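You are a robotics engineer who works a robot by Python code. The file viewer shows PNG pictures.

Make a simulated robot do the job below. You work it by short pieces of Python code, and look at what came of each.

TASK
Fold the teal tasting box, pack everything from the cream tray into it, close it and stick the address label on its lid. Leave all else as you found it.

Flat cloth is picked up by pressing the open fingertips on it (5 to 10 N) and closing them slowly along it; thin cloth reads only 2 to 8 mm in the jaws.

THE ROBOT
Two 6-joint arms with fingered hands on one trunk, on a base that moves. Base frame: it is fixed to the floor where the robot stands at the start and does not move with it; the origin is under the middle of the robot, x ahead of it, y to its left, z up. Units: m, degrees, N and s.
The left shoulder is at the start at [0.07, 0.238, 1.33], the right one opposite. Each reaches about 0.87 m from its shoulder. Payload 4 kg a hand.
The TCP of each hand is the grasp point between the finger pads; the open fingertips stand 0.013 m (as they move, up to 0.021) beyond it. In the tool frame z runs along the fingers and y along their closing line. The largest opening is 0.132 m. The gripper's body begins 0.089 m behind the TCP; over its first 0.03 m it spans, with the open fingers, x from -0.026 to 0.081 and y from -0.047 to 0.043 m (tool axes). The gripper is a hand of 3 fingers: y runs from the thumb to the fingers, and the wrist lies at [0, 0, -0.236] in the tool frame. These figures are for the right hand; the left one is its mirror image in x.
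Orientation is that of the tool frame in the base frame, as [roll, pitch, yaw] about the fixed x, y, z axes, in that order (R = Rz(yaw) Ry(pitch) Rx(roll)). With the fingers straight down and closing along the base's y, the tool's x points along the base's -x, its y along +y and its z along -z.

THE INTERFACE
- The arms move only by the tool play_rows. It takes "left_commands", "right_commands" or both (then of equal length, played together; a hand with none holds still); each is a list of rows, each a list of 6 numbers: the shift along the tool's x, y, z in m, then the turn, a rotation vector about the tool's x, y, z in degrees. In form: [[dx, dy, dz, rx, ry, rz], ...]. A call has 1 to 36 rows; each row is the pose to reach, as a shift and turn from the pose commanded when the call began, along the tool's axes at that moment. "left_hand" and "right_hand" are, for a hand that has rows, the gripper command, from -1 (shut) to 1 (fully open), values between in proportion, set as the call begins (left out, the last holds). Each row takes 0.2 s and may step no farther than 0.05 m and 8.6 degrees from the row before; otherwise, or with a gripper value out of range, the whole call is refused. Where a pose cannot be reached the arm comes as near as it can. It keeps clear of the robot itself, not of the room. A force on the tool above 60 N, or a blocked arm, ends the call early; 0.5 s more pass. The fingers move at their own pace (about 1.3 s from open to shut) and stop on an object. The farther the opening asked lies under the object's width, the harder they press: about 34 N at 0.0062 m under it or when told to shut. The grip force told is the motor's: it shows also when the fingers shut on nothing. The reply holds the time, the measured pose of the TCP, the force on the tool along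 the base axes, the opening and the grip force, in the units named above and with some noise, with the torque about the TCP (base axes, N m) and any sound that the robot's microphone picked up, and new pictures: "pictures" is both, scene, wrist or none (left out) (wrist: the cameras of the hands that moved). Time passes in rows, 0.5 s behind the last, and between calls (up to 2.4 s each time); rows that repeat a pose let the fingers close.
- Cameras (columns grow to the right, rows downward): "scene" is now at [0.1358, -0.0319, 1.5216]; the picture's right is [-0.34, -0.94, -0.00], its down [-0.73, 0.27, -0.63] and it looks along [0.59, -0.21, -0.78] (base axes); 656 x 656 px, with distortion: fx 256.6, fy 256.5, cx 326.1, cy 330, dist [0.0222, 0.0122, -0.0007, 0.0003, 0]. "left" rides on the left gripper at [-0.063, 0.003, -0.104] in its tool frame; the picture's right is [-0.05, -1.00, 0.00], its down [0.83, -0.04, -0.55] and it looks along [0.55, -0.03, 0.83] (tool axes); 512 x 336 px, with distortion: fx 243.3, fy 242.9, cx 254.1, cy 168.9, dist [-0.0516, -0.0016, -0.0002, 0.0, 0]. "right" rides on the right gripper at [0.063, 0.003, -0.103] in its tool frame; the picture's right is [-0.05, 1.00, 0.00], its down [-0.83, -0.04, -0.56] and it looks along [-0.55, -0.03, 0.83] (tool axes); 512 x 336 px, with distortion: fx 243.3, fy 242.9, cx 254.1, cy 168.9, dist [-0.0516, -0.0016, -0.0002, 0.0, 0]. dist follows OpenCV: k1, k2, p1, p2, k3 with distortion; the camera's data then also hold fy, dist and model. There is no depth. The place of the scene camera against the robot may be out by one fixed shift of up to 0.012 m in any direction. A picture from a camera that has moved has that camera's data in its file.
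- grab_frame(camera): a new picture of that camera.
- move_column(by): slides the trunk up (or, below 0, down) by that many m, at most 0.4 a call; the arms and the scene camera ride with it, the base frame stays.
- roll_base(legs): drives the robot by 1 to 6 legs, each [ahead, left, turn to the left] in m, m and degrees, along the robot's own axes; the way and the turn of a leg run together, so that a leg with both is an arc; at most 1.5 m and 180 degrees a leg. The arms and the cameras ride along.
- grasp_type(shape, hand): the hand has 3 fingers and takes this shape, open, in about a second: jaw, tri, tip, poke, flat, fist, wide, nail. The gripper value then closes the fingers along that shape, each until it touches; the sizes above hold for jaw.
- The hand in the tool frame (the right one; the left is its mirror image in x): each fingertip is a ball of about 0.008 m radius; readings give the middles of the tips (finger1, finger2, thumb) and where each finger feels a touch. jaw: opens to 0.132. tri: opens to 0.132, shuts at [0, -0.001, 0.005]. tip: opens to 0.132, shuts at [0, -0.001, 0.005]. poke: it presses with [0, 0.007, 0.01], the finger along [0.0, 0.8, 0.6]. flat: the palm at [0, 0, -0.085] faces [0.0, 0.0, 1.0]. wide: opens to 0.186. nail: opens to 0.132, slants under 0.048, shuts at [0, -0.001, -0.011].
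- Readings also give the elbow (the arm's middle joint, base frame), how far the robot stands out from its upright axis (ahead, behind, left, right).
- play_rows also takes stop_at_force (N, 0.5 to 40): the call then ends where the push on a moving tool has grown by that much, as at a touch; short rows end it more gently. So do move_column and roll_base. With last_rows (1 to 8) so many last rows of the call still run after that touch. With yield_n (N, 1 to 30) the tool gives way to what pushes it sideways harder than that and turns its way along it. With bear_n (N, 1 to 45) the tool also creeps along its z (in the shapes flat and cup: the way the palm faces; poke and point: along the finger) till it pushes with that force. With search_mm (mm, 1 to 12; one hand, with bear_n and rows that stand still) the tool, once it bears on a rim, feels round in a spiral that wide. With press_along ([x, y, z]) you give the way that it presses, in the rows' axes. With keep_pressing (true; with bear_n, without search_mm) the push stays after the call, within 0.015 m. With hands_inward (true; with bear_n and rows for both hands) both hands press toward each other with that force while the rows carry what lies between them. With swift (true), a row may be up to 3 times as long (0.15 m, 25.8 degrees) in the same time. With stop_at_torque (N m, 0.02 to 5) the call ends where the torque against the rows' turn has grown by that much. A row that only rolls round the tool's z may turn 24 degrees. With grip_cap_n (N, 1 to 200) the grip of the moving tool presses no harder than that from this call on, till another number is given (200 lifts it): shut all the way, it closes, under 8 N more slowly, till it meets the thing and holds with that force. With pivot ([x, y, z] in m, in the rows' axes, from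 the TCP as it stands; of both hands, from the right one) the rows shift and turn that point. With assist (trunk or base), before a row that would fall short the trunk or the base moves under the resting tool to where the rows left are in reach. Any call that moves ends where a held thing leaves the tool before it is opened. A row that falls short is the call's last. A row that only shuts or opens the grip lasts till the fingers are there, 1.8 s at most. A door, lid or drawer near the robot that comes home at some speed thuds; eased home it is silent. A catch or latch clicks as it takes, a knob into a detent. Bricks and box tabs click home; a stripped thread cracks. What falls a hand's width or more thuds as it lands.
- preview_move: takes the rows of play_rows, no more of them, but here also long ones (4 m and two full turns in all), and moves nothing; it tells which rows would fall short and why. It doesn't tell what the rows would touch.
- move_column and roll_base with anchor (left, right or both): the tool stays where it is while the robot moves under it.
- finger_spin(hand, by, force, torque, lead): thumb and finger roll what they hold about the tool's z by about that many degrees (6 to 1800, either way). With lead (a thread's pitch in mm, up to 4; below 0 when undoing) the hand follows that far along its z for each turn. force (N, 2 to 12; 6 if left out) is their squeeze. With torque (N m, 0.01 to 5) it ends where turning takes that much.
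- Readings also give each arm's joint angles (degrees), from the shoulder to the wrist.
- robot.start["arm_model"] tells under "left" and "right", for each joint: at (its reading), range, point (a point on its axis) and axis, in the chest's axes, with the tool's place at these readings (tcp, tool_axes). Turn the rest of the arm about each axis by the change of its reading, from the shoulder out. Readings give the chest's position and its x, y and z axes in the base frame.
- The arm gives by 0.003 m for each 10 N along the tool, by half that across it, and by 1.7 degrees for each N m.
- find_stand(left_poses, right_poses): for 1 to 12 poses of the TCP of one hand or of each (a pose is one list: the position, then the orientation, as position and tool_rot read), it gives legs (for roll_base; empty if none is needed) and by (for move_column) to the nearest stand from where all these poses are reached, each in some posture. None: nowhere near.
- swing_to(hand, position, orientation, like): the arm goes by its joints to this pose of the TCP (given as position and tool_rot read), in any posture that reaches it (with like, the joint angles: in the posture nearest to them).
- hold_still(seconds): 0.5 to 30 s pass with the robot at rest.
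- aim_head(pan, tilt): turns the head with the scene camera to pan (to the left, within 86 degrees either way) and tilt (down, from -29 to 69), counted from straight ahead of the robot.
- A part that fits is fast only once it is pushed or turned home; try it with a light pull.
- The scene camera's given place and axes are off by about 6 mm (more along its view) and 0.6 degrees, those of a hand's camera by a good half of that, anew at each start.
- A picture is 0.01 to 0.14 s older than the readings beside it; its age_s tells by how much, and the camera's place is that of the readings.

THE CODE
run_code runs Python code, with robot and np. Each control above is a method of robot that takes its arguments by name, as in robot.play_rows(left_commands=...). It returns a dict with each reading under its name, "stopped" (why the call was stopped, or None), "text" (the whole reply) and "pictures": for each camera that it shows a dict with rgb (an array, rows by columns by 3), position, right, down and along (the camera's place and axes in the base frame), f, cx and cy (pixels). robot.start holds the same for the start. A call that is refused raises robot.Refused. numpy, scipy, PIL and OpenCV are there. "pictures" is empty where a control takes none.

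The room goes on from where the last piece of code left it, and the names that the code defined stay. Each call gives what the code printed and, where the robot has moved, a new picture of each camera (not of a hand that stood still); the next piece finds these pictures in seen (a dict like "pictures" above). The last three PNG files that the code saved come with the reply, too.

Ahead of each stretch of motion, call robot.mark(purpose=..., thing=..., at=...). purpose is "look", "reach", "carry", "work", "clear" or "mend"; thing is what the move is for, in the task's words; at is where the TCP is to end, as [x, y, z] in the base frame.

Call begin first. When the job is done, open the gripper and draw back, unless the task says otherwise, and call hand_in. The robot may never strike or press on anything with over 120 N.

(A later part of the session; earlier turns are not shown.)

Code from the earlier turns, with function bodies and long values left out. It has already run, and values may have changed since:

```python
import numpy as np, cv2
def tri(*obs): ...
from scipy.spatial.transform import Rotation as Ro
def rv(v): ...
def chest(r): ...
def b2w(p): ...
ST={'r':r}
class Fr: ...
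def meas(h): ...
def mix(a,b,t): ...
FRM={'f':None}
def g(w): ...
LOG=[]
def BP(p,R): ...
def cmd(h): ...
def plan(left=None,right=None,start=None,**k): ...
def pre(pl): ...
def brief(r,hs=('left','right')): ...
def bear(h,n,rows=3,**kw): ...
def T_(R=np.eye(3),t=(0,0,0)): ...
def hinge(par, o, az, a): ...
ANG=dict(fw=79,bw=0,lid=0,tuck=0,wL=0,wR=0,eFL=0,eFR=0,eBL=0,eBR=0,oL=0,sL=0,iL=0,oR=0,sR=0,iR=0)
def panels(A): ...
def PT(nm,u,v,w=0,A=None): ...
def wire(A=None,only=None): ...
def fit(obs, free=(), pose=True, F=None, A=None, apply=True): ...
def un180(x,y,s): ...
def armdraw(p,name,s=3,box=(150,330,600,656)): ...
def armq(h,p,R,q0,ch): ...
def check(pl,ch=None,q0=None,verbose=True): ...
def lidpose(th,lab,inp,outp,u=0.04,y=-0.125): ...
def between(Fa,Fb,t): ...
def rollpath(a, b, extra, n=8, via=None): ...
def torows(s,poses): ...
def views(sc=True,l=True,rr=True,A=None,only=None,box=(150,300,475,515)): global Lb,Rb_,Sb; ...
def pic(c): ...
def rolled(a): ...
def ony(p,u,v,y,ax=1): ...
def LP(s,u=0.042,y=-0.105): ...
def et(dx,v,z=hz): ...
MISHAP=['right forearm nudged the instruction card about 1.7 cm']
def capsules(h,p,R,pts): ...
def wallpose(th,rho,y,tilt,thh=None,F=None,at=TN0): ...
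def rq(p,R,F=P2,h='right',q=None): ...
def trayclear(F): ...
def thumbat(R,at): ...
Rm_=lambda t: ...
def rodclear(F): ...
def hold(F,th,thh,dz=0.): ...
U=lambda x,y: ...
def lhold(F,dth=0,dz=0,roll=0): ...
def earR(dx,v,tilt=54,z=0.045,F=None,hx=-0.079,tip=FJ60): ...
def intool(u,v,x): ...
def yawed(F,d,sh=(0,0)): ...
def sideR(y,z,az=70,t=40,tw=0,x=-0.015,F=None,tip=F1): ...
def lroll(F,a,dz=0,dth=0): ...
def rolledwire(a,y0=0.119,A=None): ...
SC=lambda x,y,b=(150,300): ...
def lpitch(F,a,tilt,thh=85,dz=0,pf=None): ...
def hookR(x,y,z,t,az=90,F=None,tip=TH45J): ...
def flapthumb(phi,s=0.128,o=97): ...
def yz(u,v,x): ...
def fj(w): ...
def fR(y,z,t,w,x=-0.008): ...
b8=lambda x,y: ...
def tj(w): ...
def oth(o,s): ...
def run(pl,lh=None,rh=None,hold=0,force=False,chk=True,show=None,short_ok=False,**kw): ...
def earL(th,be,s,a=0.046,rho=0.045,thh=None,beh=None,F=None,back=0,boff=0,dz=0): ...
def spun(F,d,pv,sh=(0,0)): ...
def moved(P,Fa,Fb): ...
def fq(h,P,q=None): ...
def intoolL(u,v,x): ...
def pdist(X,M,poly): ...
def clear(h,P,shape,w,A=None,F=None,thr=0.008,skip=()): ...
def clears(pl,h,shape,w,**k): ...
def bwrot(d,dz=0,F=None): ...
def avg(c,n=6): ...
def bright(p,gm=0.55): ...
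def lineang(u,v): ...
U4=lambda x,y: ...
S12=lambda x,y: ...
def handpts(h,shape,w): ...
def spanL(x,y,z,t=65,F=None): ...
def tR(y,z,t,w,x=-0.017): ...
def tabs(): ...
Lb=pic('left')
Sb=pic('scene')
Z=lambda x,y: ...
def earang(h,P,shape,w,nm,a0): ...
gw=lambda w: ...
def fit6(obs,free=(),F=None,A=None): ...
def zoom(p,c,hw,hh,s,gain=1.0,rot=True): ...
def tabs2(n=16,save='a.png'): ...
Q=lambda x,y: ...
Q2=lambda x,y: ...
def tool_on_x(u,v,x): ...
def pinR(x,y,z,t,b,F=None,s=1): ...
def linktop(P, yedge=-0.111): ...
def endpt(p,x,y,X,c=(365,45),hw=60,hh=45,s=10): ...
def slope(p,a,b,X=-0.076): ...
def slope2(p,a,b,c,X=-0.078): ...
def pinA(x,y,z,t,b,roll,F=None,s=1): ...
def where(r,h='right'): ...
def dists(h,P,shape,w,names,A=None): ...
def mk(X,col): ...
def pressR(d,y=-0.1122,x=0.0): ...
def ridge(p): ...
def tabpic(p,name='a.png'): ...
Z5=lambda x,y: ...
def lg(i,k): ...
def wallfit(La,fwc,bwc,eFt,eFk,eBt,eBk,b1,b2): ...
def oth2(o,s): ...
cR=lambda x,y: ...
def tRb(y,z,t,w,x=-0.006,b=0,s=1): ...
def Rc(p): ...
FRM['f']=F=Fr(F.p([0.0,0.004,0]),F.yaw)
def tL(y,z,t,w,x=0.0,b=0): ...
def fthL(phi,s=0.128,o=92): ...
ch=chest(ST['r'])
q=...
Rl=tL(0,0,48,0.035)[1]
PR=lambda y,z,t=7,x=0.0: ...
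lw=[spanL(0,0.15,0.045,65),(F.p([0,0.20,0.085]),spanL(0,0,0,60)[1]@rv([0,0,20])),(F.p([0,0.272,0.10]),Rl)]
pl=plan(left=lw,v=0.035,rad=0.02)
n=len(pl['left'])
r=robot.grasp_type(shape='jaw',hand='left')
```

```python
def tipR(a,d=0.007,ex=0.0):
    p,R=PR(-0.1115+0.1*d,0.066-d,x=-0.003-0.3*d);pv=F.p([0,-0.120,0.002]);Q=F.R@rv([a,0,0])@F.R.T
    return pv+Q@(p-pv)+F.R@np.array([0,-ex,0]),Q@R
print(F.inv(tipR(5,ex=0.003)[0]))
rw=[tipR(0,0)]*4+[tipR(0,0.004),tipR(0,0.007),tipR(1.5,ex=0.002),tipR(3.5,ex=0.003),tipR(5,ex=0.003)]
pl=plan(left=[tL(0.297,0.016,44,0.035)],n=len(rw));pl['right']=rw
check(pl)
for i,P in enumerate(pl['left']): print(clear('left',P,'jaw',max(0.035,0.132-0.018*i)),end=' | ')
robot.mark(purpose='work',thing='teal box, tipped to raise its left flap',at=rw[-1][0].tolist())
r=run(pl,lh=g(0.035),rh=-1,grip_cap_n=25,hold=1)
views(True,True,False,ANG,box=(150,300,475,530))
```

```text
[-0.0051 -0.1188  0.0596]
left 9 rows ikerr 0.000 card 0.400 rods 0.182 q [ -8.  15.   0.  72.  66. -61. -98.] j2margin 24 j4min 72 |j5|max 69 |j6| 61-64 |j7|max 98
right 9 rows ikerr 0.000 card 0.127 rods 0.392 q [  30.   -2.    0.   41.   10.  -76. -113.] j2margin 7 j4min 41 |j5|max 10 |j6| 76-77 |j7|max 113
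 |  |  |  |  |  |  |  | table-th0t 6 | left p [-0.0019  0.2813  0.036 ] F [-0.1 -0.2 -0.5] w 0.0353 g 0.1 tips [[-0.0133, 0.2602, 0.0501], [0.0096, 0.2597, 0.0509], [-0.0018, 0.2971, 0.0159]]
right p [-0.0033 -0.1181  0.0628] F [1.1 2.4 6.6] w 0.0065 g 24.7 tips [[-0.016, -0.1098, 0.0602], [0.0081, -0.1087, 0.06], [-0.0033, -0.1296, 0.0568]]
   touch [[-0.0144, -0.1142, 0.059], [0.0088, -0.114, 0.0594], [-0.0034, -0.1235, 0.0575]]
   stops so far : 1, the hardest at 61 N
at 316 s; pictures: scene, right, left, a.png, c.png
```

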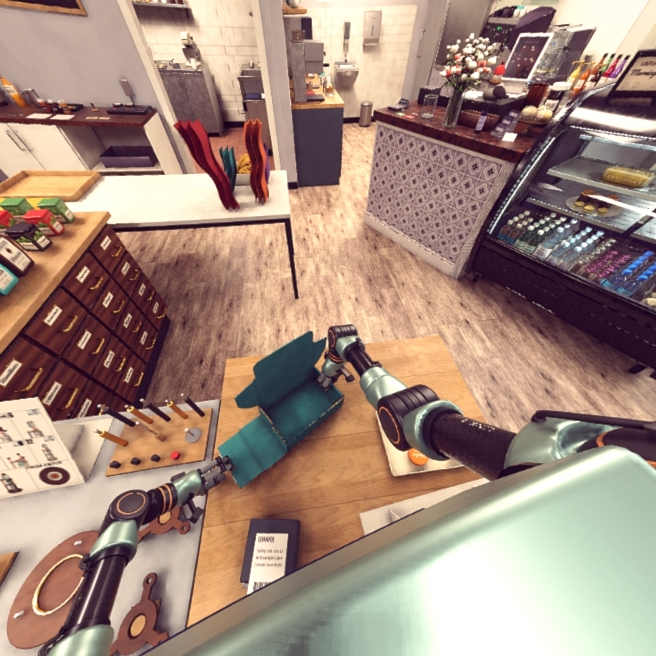

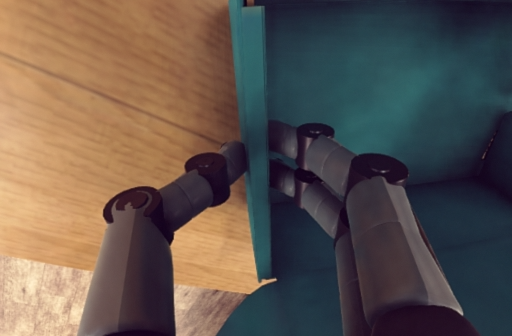

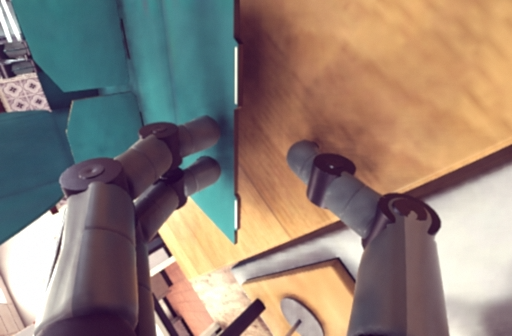

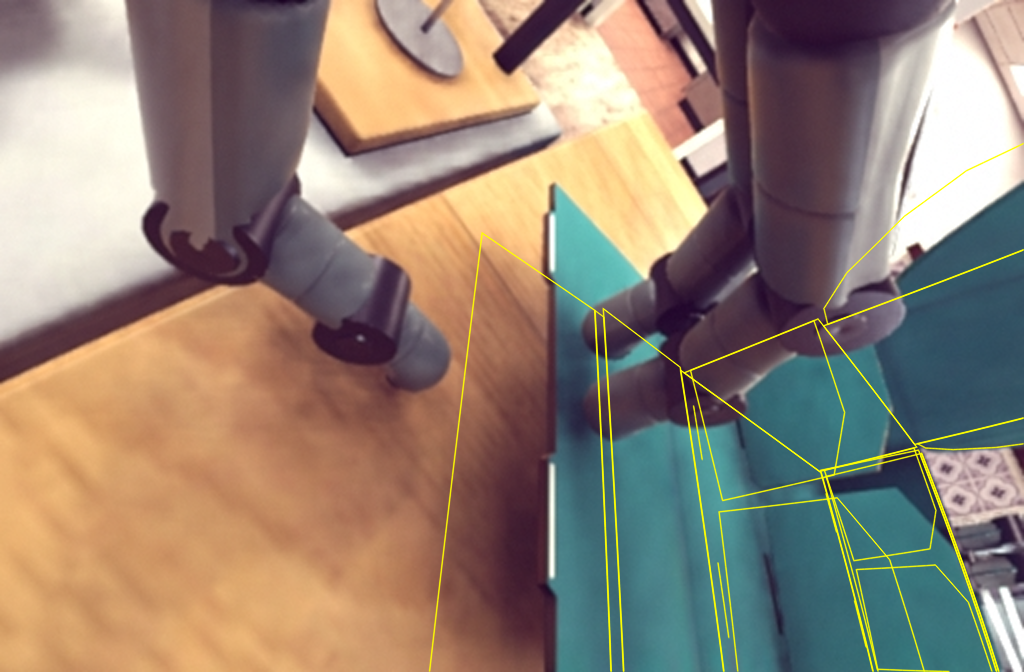

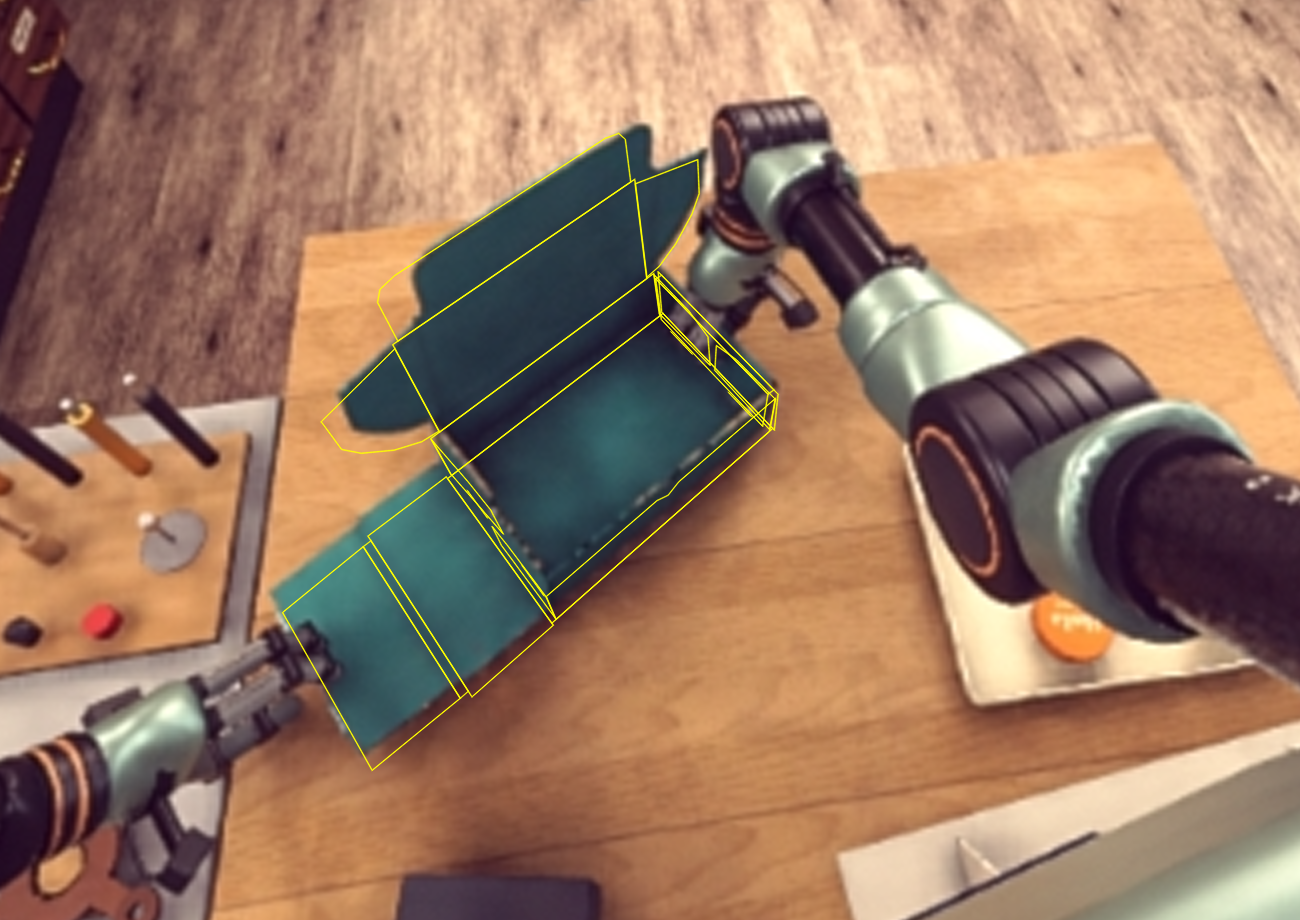

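```python
X,e=tri((Lb,*U(554,185)),(Sb,*SC(272,595)));print(F.inv(X),e)
w=0.035
lw=[tL(0.265,0.016,44,w),tL(0.250,0.024,44,w)]+[tL(*fthL(ph,s),t,w) for ph,s,t in((18,.130,45),(32,.129,47),(46,.128,50),(60,.128,54),(74,.127,58),(88,.127,63),(100,.126,68),(112,.126,72),(124,.125,76))]
pl=plan(left=lw,v=0.022,rad=0.008);n=len(pl['left'])
pl['right']=[tipR(np.interp(i,[1,4],[5,0]),np.interp(i,[1,4],[0.007,0.012]),np.interp(i,[1,4,n-4,n-1],[0.003,-0.003,-0.003,-0.001])) for i in range(n)]
check(pl)
for P in pl['left']: print(F.inv(P[0]+P[1]@tj(w))[1:].round(3),end=' ')
robot.mark(purpose='work',thing='left side flap of the teal box',at=pl['left'][-1][0].tolist())
r=run(pl,force=True)
ANG.update({'oL':92,'sL':16,'iL':16})
views(True,True,True,ANG,box=(150,300,475,530))
```

```text
[0.0718 0.2673 0.0393] [0.0008, 0.0008]
left 13 rows ikerr 0.000 card 0.313 rods 0.175 q [  -2.    0.    0.   68.   85.  -65. -109.] j2margin 10 j4min 68 |j5|max 85 |j6| 61-66 |j7|max 109
right 13 rows ikerr 0.000 card 0.126 rods 0.391 q [  27.   -5.    0.   45.    3.  -75. -110.] j2margin 6 j4min 41 |j5|max 10 |j6| 75-76 |j7|max 113
[0.286 0.016] [0.265 0.017] [0.248 0.028] [0.24  0.047] [0.232 0.065] [0.219 0.082] [0.205 0.097] [0.189 0.11 ] [0.169 0.119] [0.149 0.126] [0.127 0.13 ] [0.105 0.128] [0.097 0.125] left p [-0.0003  0.0958  0.152 ] F [ 0.5  2.1 -0.2] w 0.0351 g 0.1 tips [[-0.0116, 0.0853, 0.1752], [0.0113, 0.0854, 0.176], [-0.0012, 0.0976, 0.1277]]
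   touch [None, None, [0.0007, 0.0894, 0.1216]]
right p [-0.0039 -0.1107  0.0622] F [-0.6 -1.1 16.2] w 0.0071 g 25.3 tips [[-0.0161, -0.1019, 0.0587], [0.0076, -0.1016, 0.0586], [-0.0039, -0.1227, 0.0574]]
   touch [[-0.0147, -0.1076, 0.0586], [0.0084, -0.1068, 0.0588], [-0.0039, -0.1165, 0.0574]]
   stops so far : 1, the hardest at 61 N
at 319 s; pictures: scene, right, left, a.png, b.png, c.png
```

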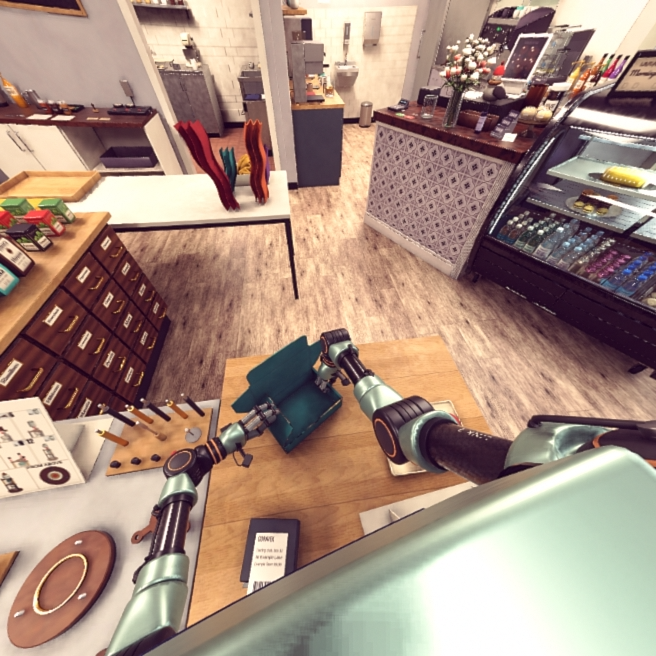

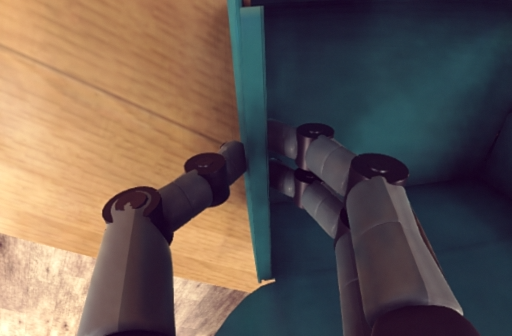

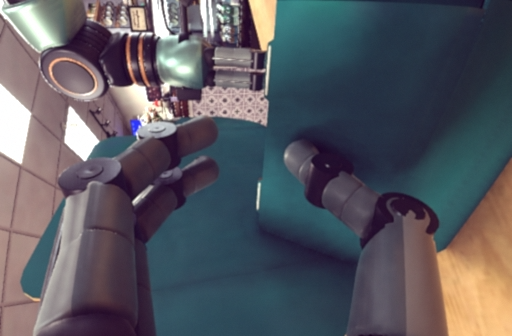

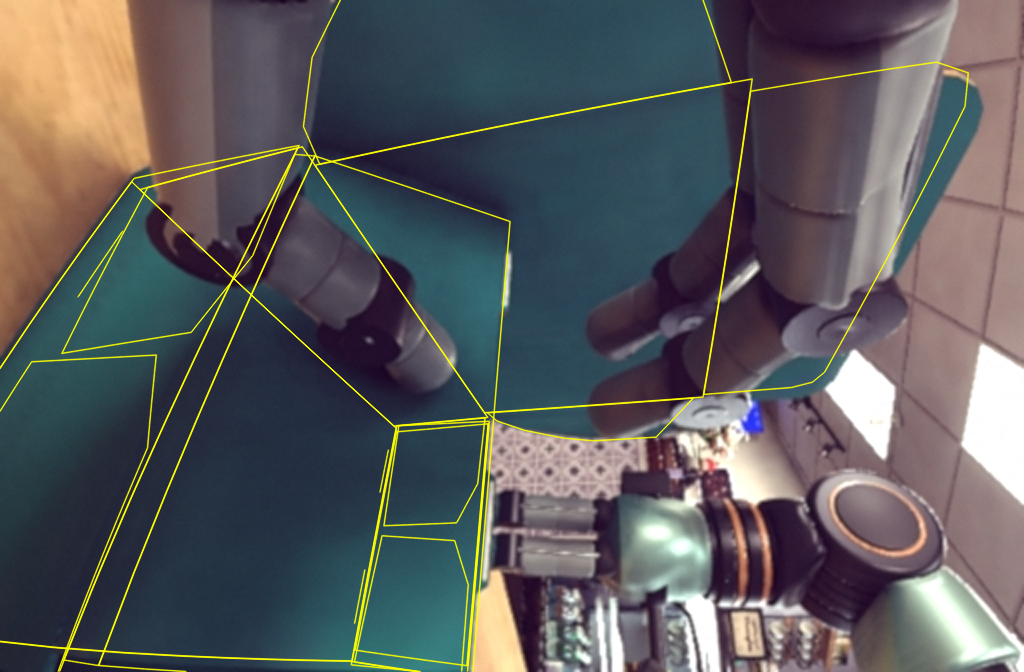

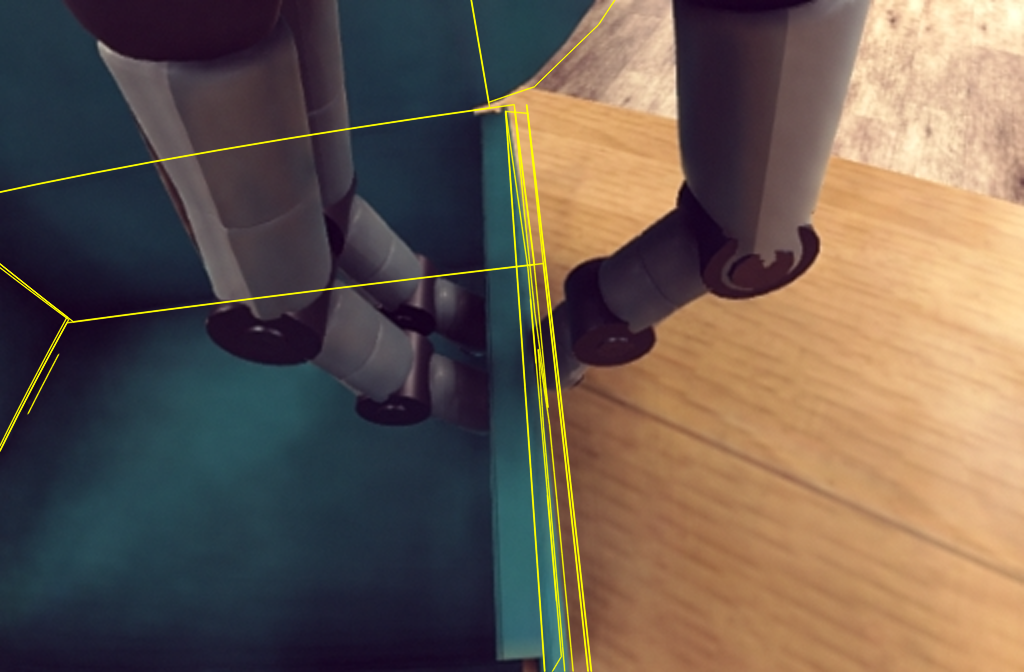

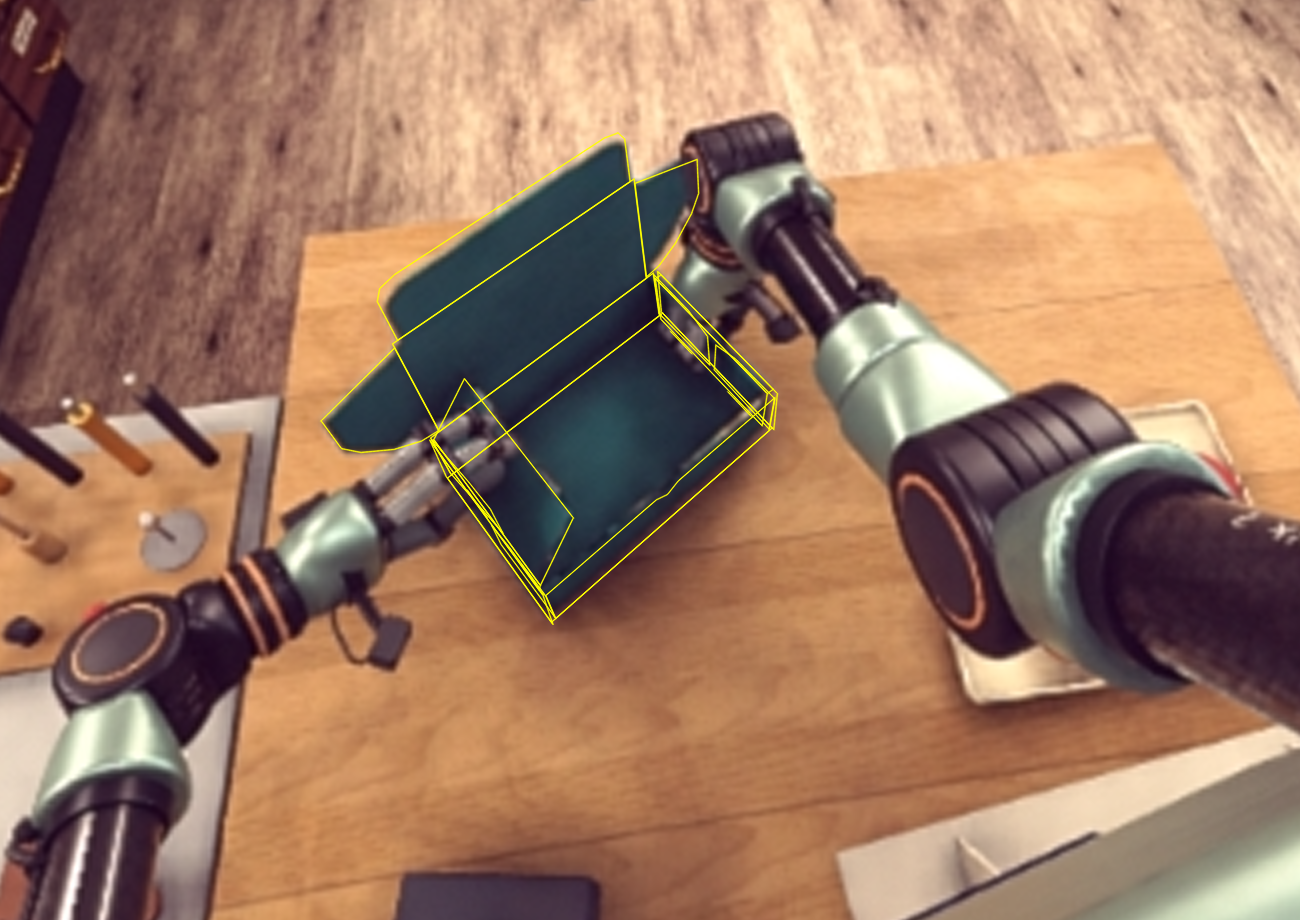

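```python
w=0.045
lw=[tL(y,z,t,w) for y,z,t in((0.103,0.119,77),(0.114,0.101,77),(0.122,0.088,76),(0.127,0.076,71),(0.1275,0.067,63),(0.127,0.062,55),(0.127,0.056,47),(0.127,0.049,41),(0.127,0.042,38))]
pl={'left':lw};check(pl)
r=run(pl,lh=g(w),force=True,show=('left','right'))
ANG.update({'oL':91,'sL':50,'iL':50})
views(True,True,False,ANG,box=(150,300,475,530))
```

```text
left 9 rows ikerr 0.000 card 0.277 rods 0.172 q [  0.  -9.   0.  74.  30. -63. -81.] j2margin 1 j4min 59 |j5|max 91 |j6| 61-66 |j7|max 117
left p [-0.0004  0.1094  0.0886] F [-11.3  12.7  56. ] w 0.0392 g 0.0 tips [[-0.0124, 0.0826, 0.1033], [0.0112, 0.0821, 0.1033], [-0.0011, 0.1222, 0.085]]
   touch [None, None, [-0.0011, 0.1183, 0.0776]]
right p [-0.0059 -0.1102  0.0623] F [ 8.  -5.5  7.8] w 0.0072 g 25.2 tips [[-0.0181, -0.1015, 0.0586], [0.0056, -0.1012, 0.0589], [-0.0055, -0.1232, 0.0577]]
   touch [[-0.0175, -0.1073, 0.0578], [0.0062, -0.1068, 0.0593], [-0.0055, -0.1164, 0.0576]]
   stops so far : 1, the hardest at 61 N
at 322 s; pictures: scene, left, a.png, c.png
```

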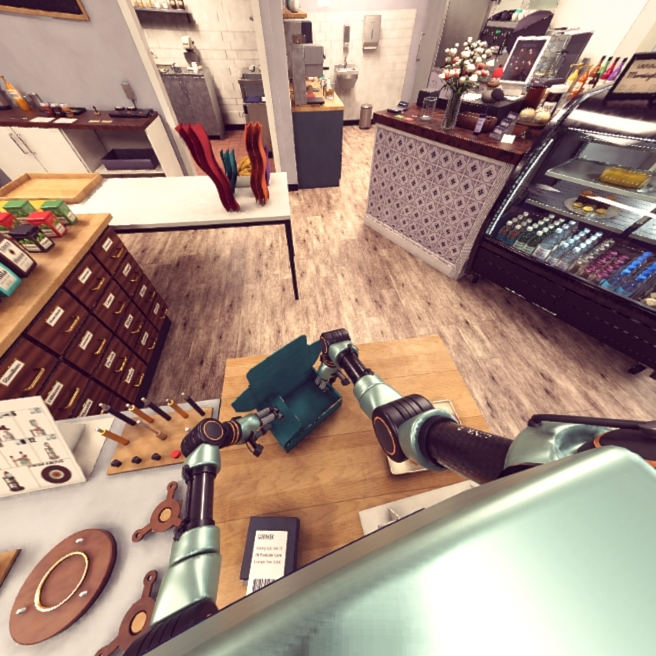

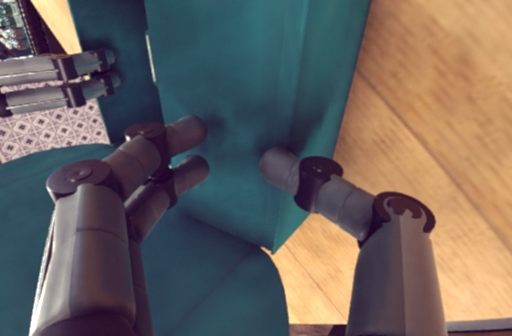

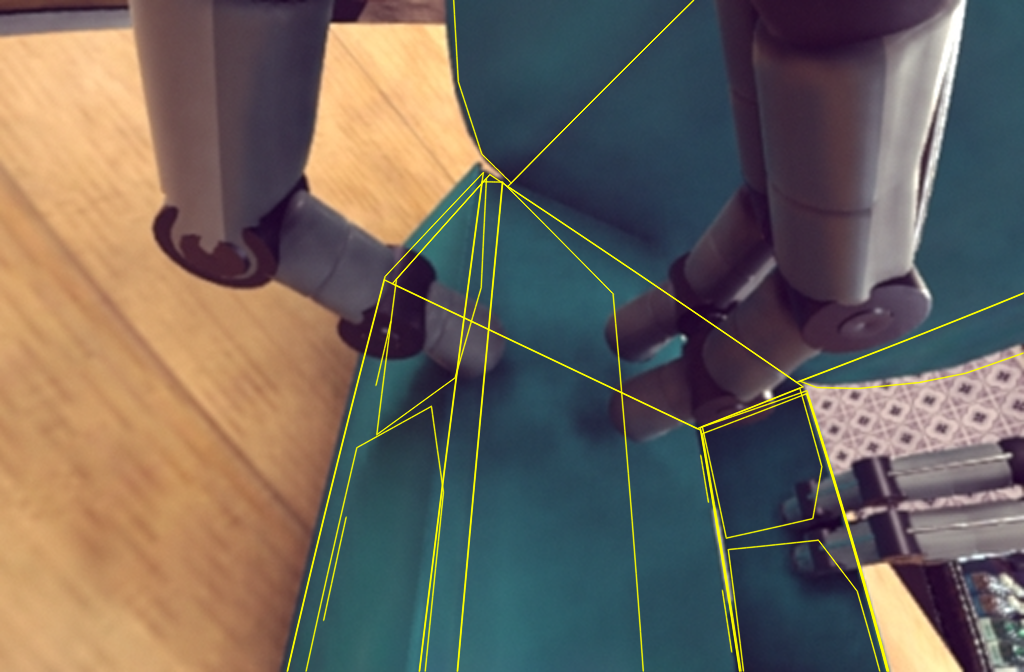

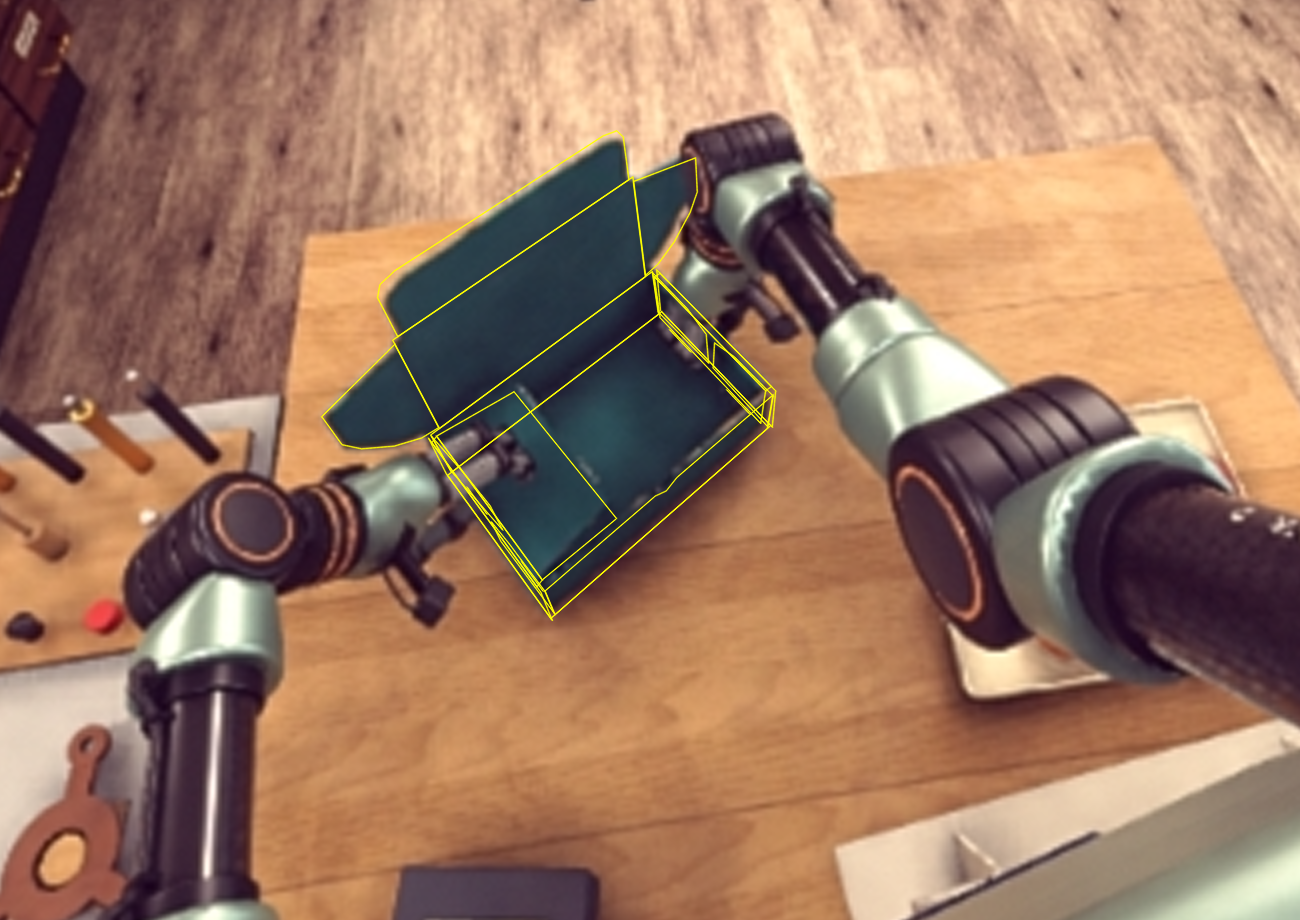

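```python
MISHAP.append('left thumb stuck on the top crease of the left wall with 56 N for a moment')
lw=[tL(y,z,t,w) for y,z,t in((0.129,0.058,38),(0.133,0.072,38),(0.139,0.078,39),(0.143,0.074,40),(0.140,0.062,40),(0.134,0.052,39),(0.128,0.044,38))]
robot.mark(purpose='mend',thing='left side wall of the teal box',at=lw[-1][0].tolist())
r=run({'left':lw},force=True,show=('left','right'))
views(True,True,False,ANG,box=(150,300,475,530))
```

```text
left p [0.0021 0.1207 0.0656] F [ 2.  32.9  8.9] w 0.0623 g 0.1 tips [[-0.0099, 0.093, 0.0785], [0.0137, 0.0924, 0.0783], [0.0021, 0.1601, 0.0331]]
   touch [None, None, [0.0047, 0.1595, 0.0255]]
right p [-0.0055 -0.1249  0.0607] F [ -1.4 -27.8  11.6] w 0.0087 g 24.9 tips [[-0.0176, -0.1221, 0.0581], [0.0071, -0.122, 0.058], [-0.0051, -0.1423, 0.0546]]
   touch [[-0.0179, -0.1265, 0.0585], [0.0057, -0.1258, 0.0573], [-0.0052, -0.1362, 0.0553]]
   stops so far : 1, the hardest at 61 N
at 324 s; pictures: scene, left, a.png, c.png
```

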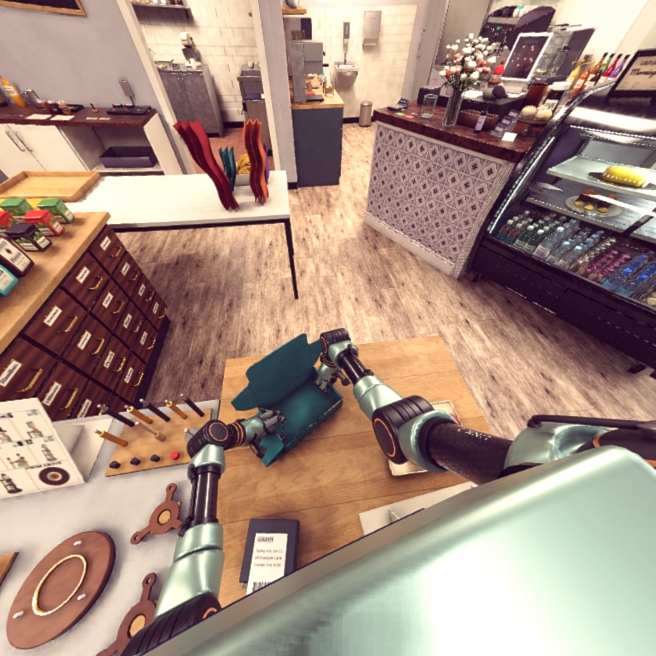

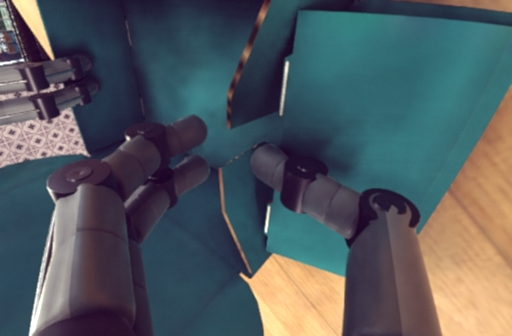

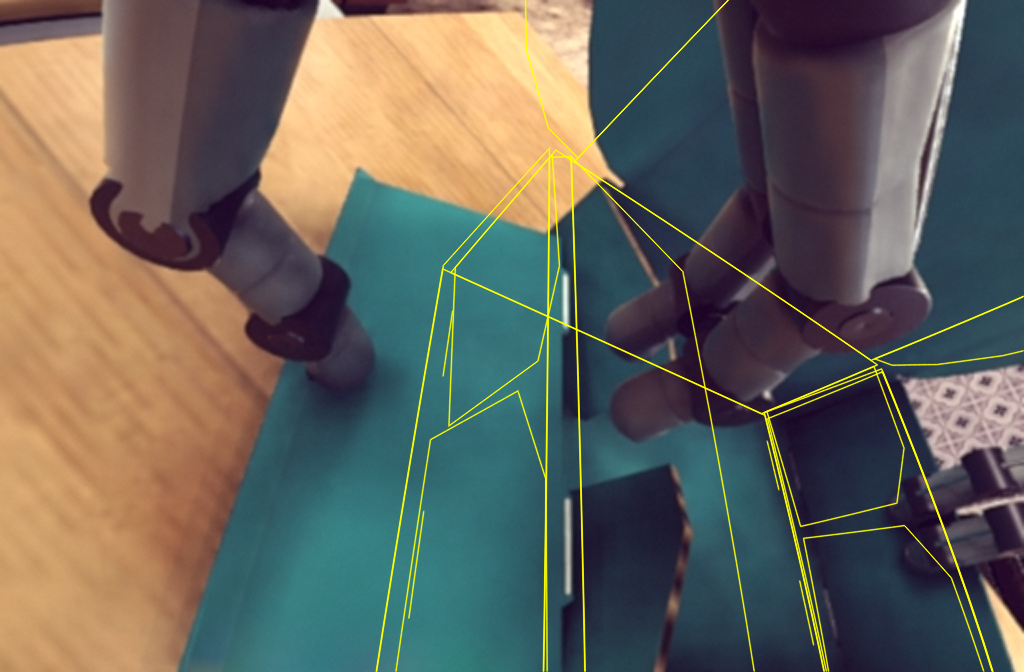

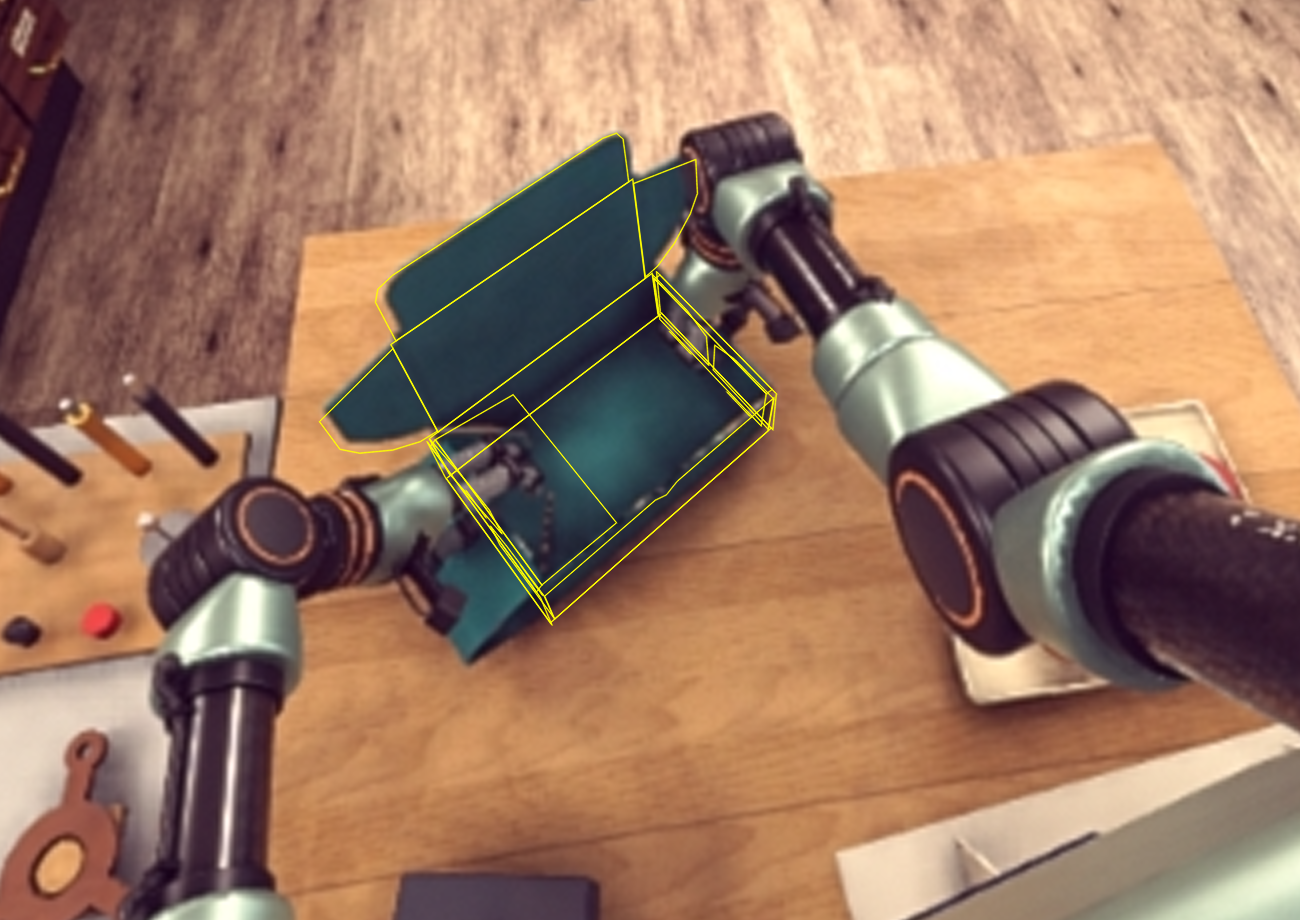

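```python
MISHAP.append('left thumb dragged the left wall outward; its panel folded outside the ears and pushed them in (30 N between the hands); redone')
lw=[tL(y,z,t,w) for y,z,t in((0.143,0.041,38),(0.158,0.040,38),(0.171,0.042,39),(0.178,0.050,41),(0.184,0.064,43),(0.192,0.082,45),(0.20,0.10,47))]
robot.mark(purpose='mend',thing='left side wall of the teal box',at=lw[-1][0].tolist())
r=run({'left':lw},force=True,show=('left','right'))
ANG.update({'oL':18,'sL':40,'iL':40,'eFL':105,'eBL':105})
views(True,True,True,ANG,box=(150,300,475,530))
```

```text
left p [-0.0046  0.1825  0.1284] F [-0.9 -0.9  0.2] w 0.0451 g 0.0 tips [[-0.0165, 0.1584, 0.1473], [0.0071, 0.1578, 0.147], [-0.0045, 0.2017, 0.102]]
right p [-0.0056 -0.1122  0.06  ] F [-1.9 -2.2 14.7] w 0.0083 g 24.8 tips [[-0.0178, -0.106, 0.0575], [0.007, -0.1066, 0.0568], [-0.0055, -0.127, 0.0556]]
   touch [[-0.0182, -0.1104, 0.0575], [0.0049, -0.1117, 0.0577], [-0.0056, -0.1201, 0.0554]]
   stops so far : 1, the hardest at 61 N
at 326 s; pictures: scene, left, a.png, b.png, c.png
```

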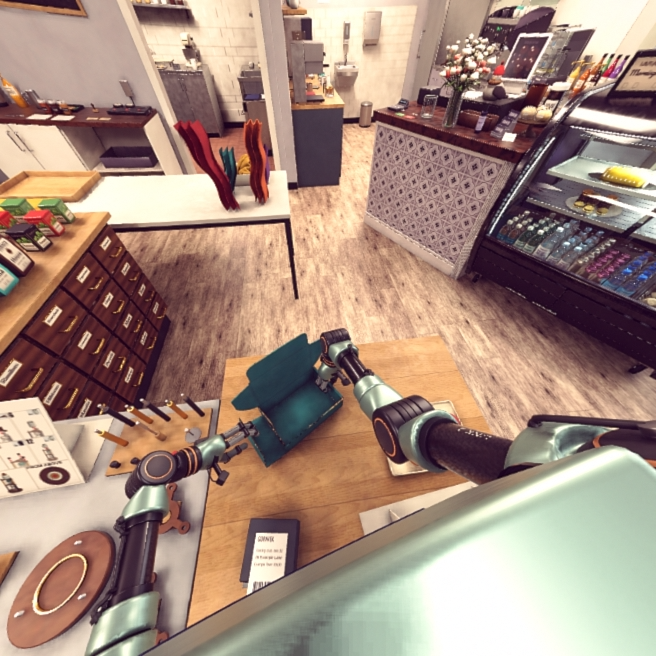

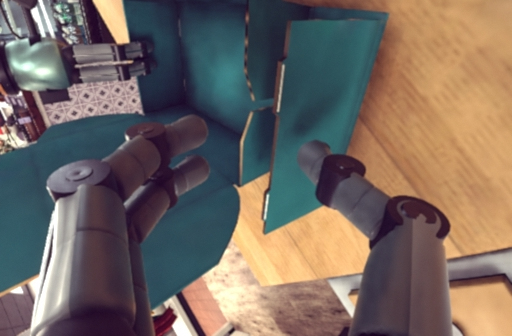

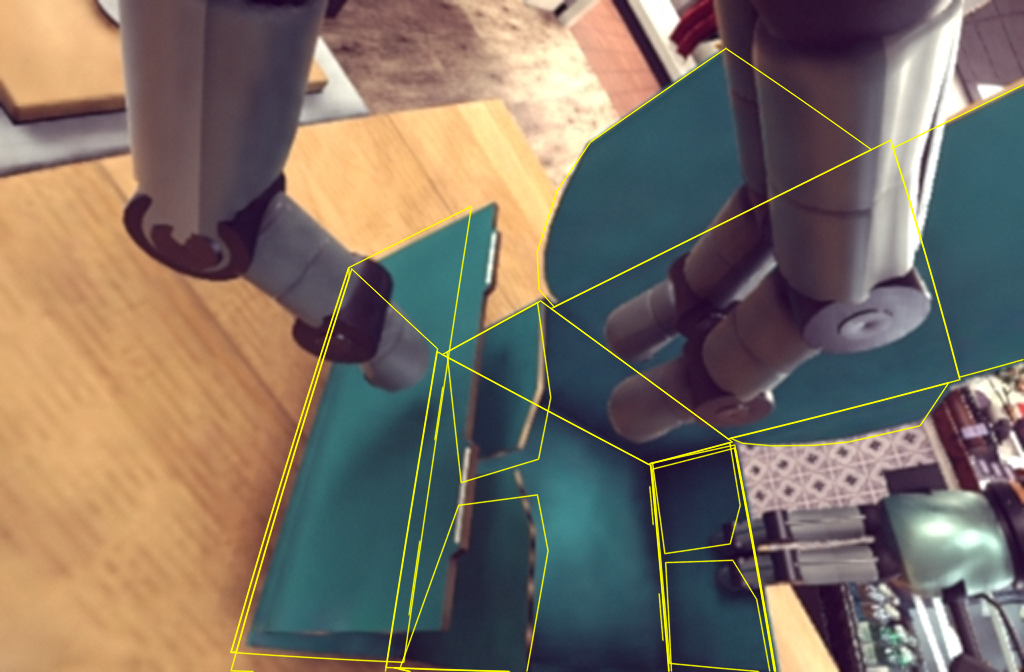

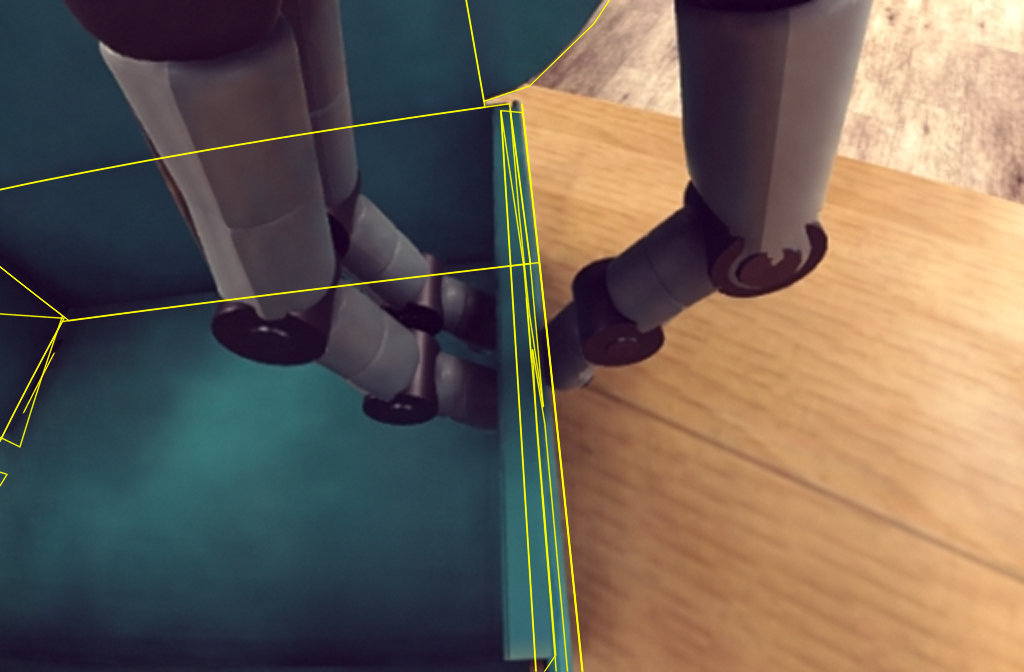

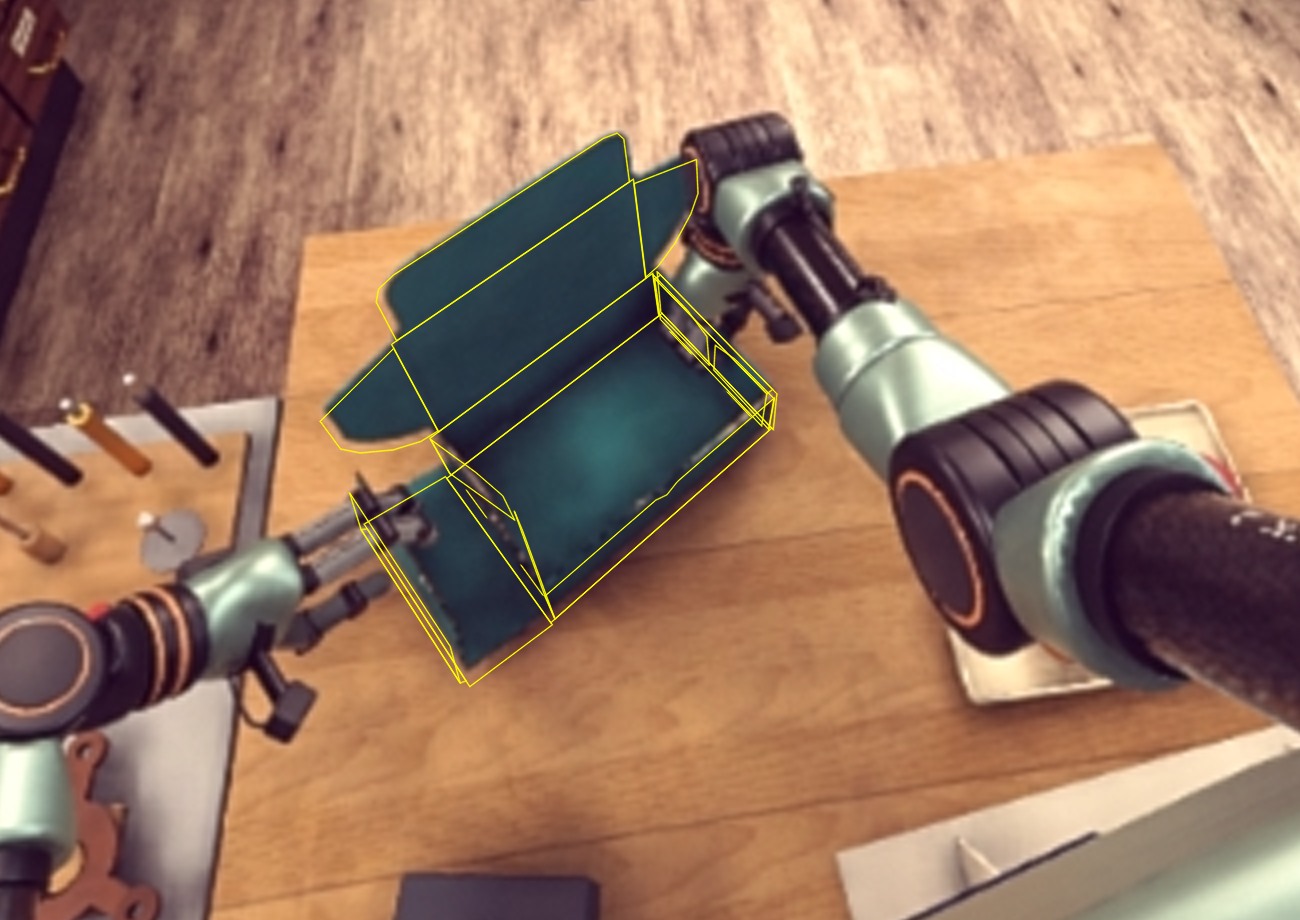

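```python
La=avg('left',6)
obs=[(Lb,U(494,204),'iL',(.071,-.07)),(Lb,U(446,630),'iL',(.071,.07)),(Lb,U(247,646),'oL',(.074,.078)),(Lb,U(521,448),'eBL',(.073,-.056)),(Lb,U(542,390),'eBL',(.048,-.069)),(Lb,U(517,474),'eFL',(.073,.056)),(Lb,U(531,537),'eFL',(.048,.069)),(Lb,U(544,299),'bw',(.074,.115)),
(Sb,SC(358,474),'iL',(.071,-.07)),(Sb,SC(468,668),'oL',(.074,.078)),(Lb,U(733,439),'bw',(.074,-.115)),(Sb,SC(326,417),'wL',(.064,-.118)),(Sb,SC(775,395),'oR',(.074,-.078))]
fit(obs,free=('oL','iL','eFL','eBL'),apply=False);T,A2=fit6(obs,free=('oL','iL','eFL','eBL'))
for nm,ab in(('oL',(0,0)),('oL',(.074,0)),('iL',(0,0)),('iL',(.071,0)),('eFL',(.048,.069)),('eBL',(.048,-.069))): print(nm,ab,F.inv(T(PT(nm,*ab,A=A2))))
zoom(La,(250,100),60,100,5,1.8,rot=True).save('c.png')
```

```text
shift [ 0.0022 -0.0012] dyaw -1.2 {'oL': np.float64(21.8), 'iL': np.float64(40.0), 'eFL': np.float64(93.8), 'eBL': np.float64(95.0)} res px [2.3 1.9 1.5 0.7 1.8 1.2 3.4 1.3 0.7 2.1 2.2 1.6 0.3] W [0.5276 0.0448] 32.1
shift [ 0.0027 -0.0016 -0.002 ] rot [-0.2  0.1 -1.1] {'oL': np.float64(23.1), 'iL': np.float64(38.6), 'eFL': np.float64(95.7), 'eBL': np.float64(96.9)} res [1.8 1.6 1.4 0.7 0.9 0.7 3.1 1.5 0.5 1.8 2.  1.5 0.3]
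corner z [np.float64(-0.0015), np.float64(-0.0017), np.float64(-0.0023), np.float64(-0.0025)]
oL (0, 0) [0.005  0.1174 0.0006]
oL (0.074, 0) [0.0064 0.1855 0.0293]
iL (0, 0) [0.0065 0.1887 0.0356]
iL (0.071, 0) [0.0063 0.1747 0.1052]
eFL (0.048, 0.069) [-0.0263  0.1095  0.0717]
eBL (0.048, -0.069) [0.0363 0.1072 0.0716]
at 326 s; pictures: c.png
```

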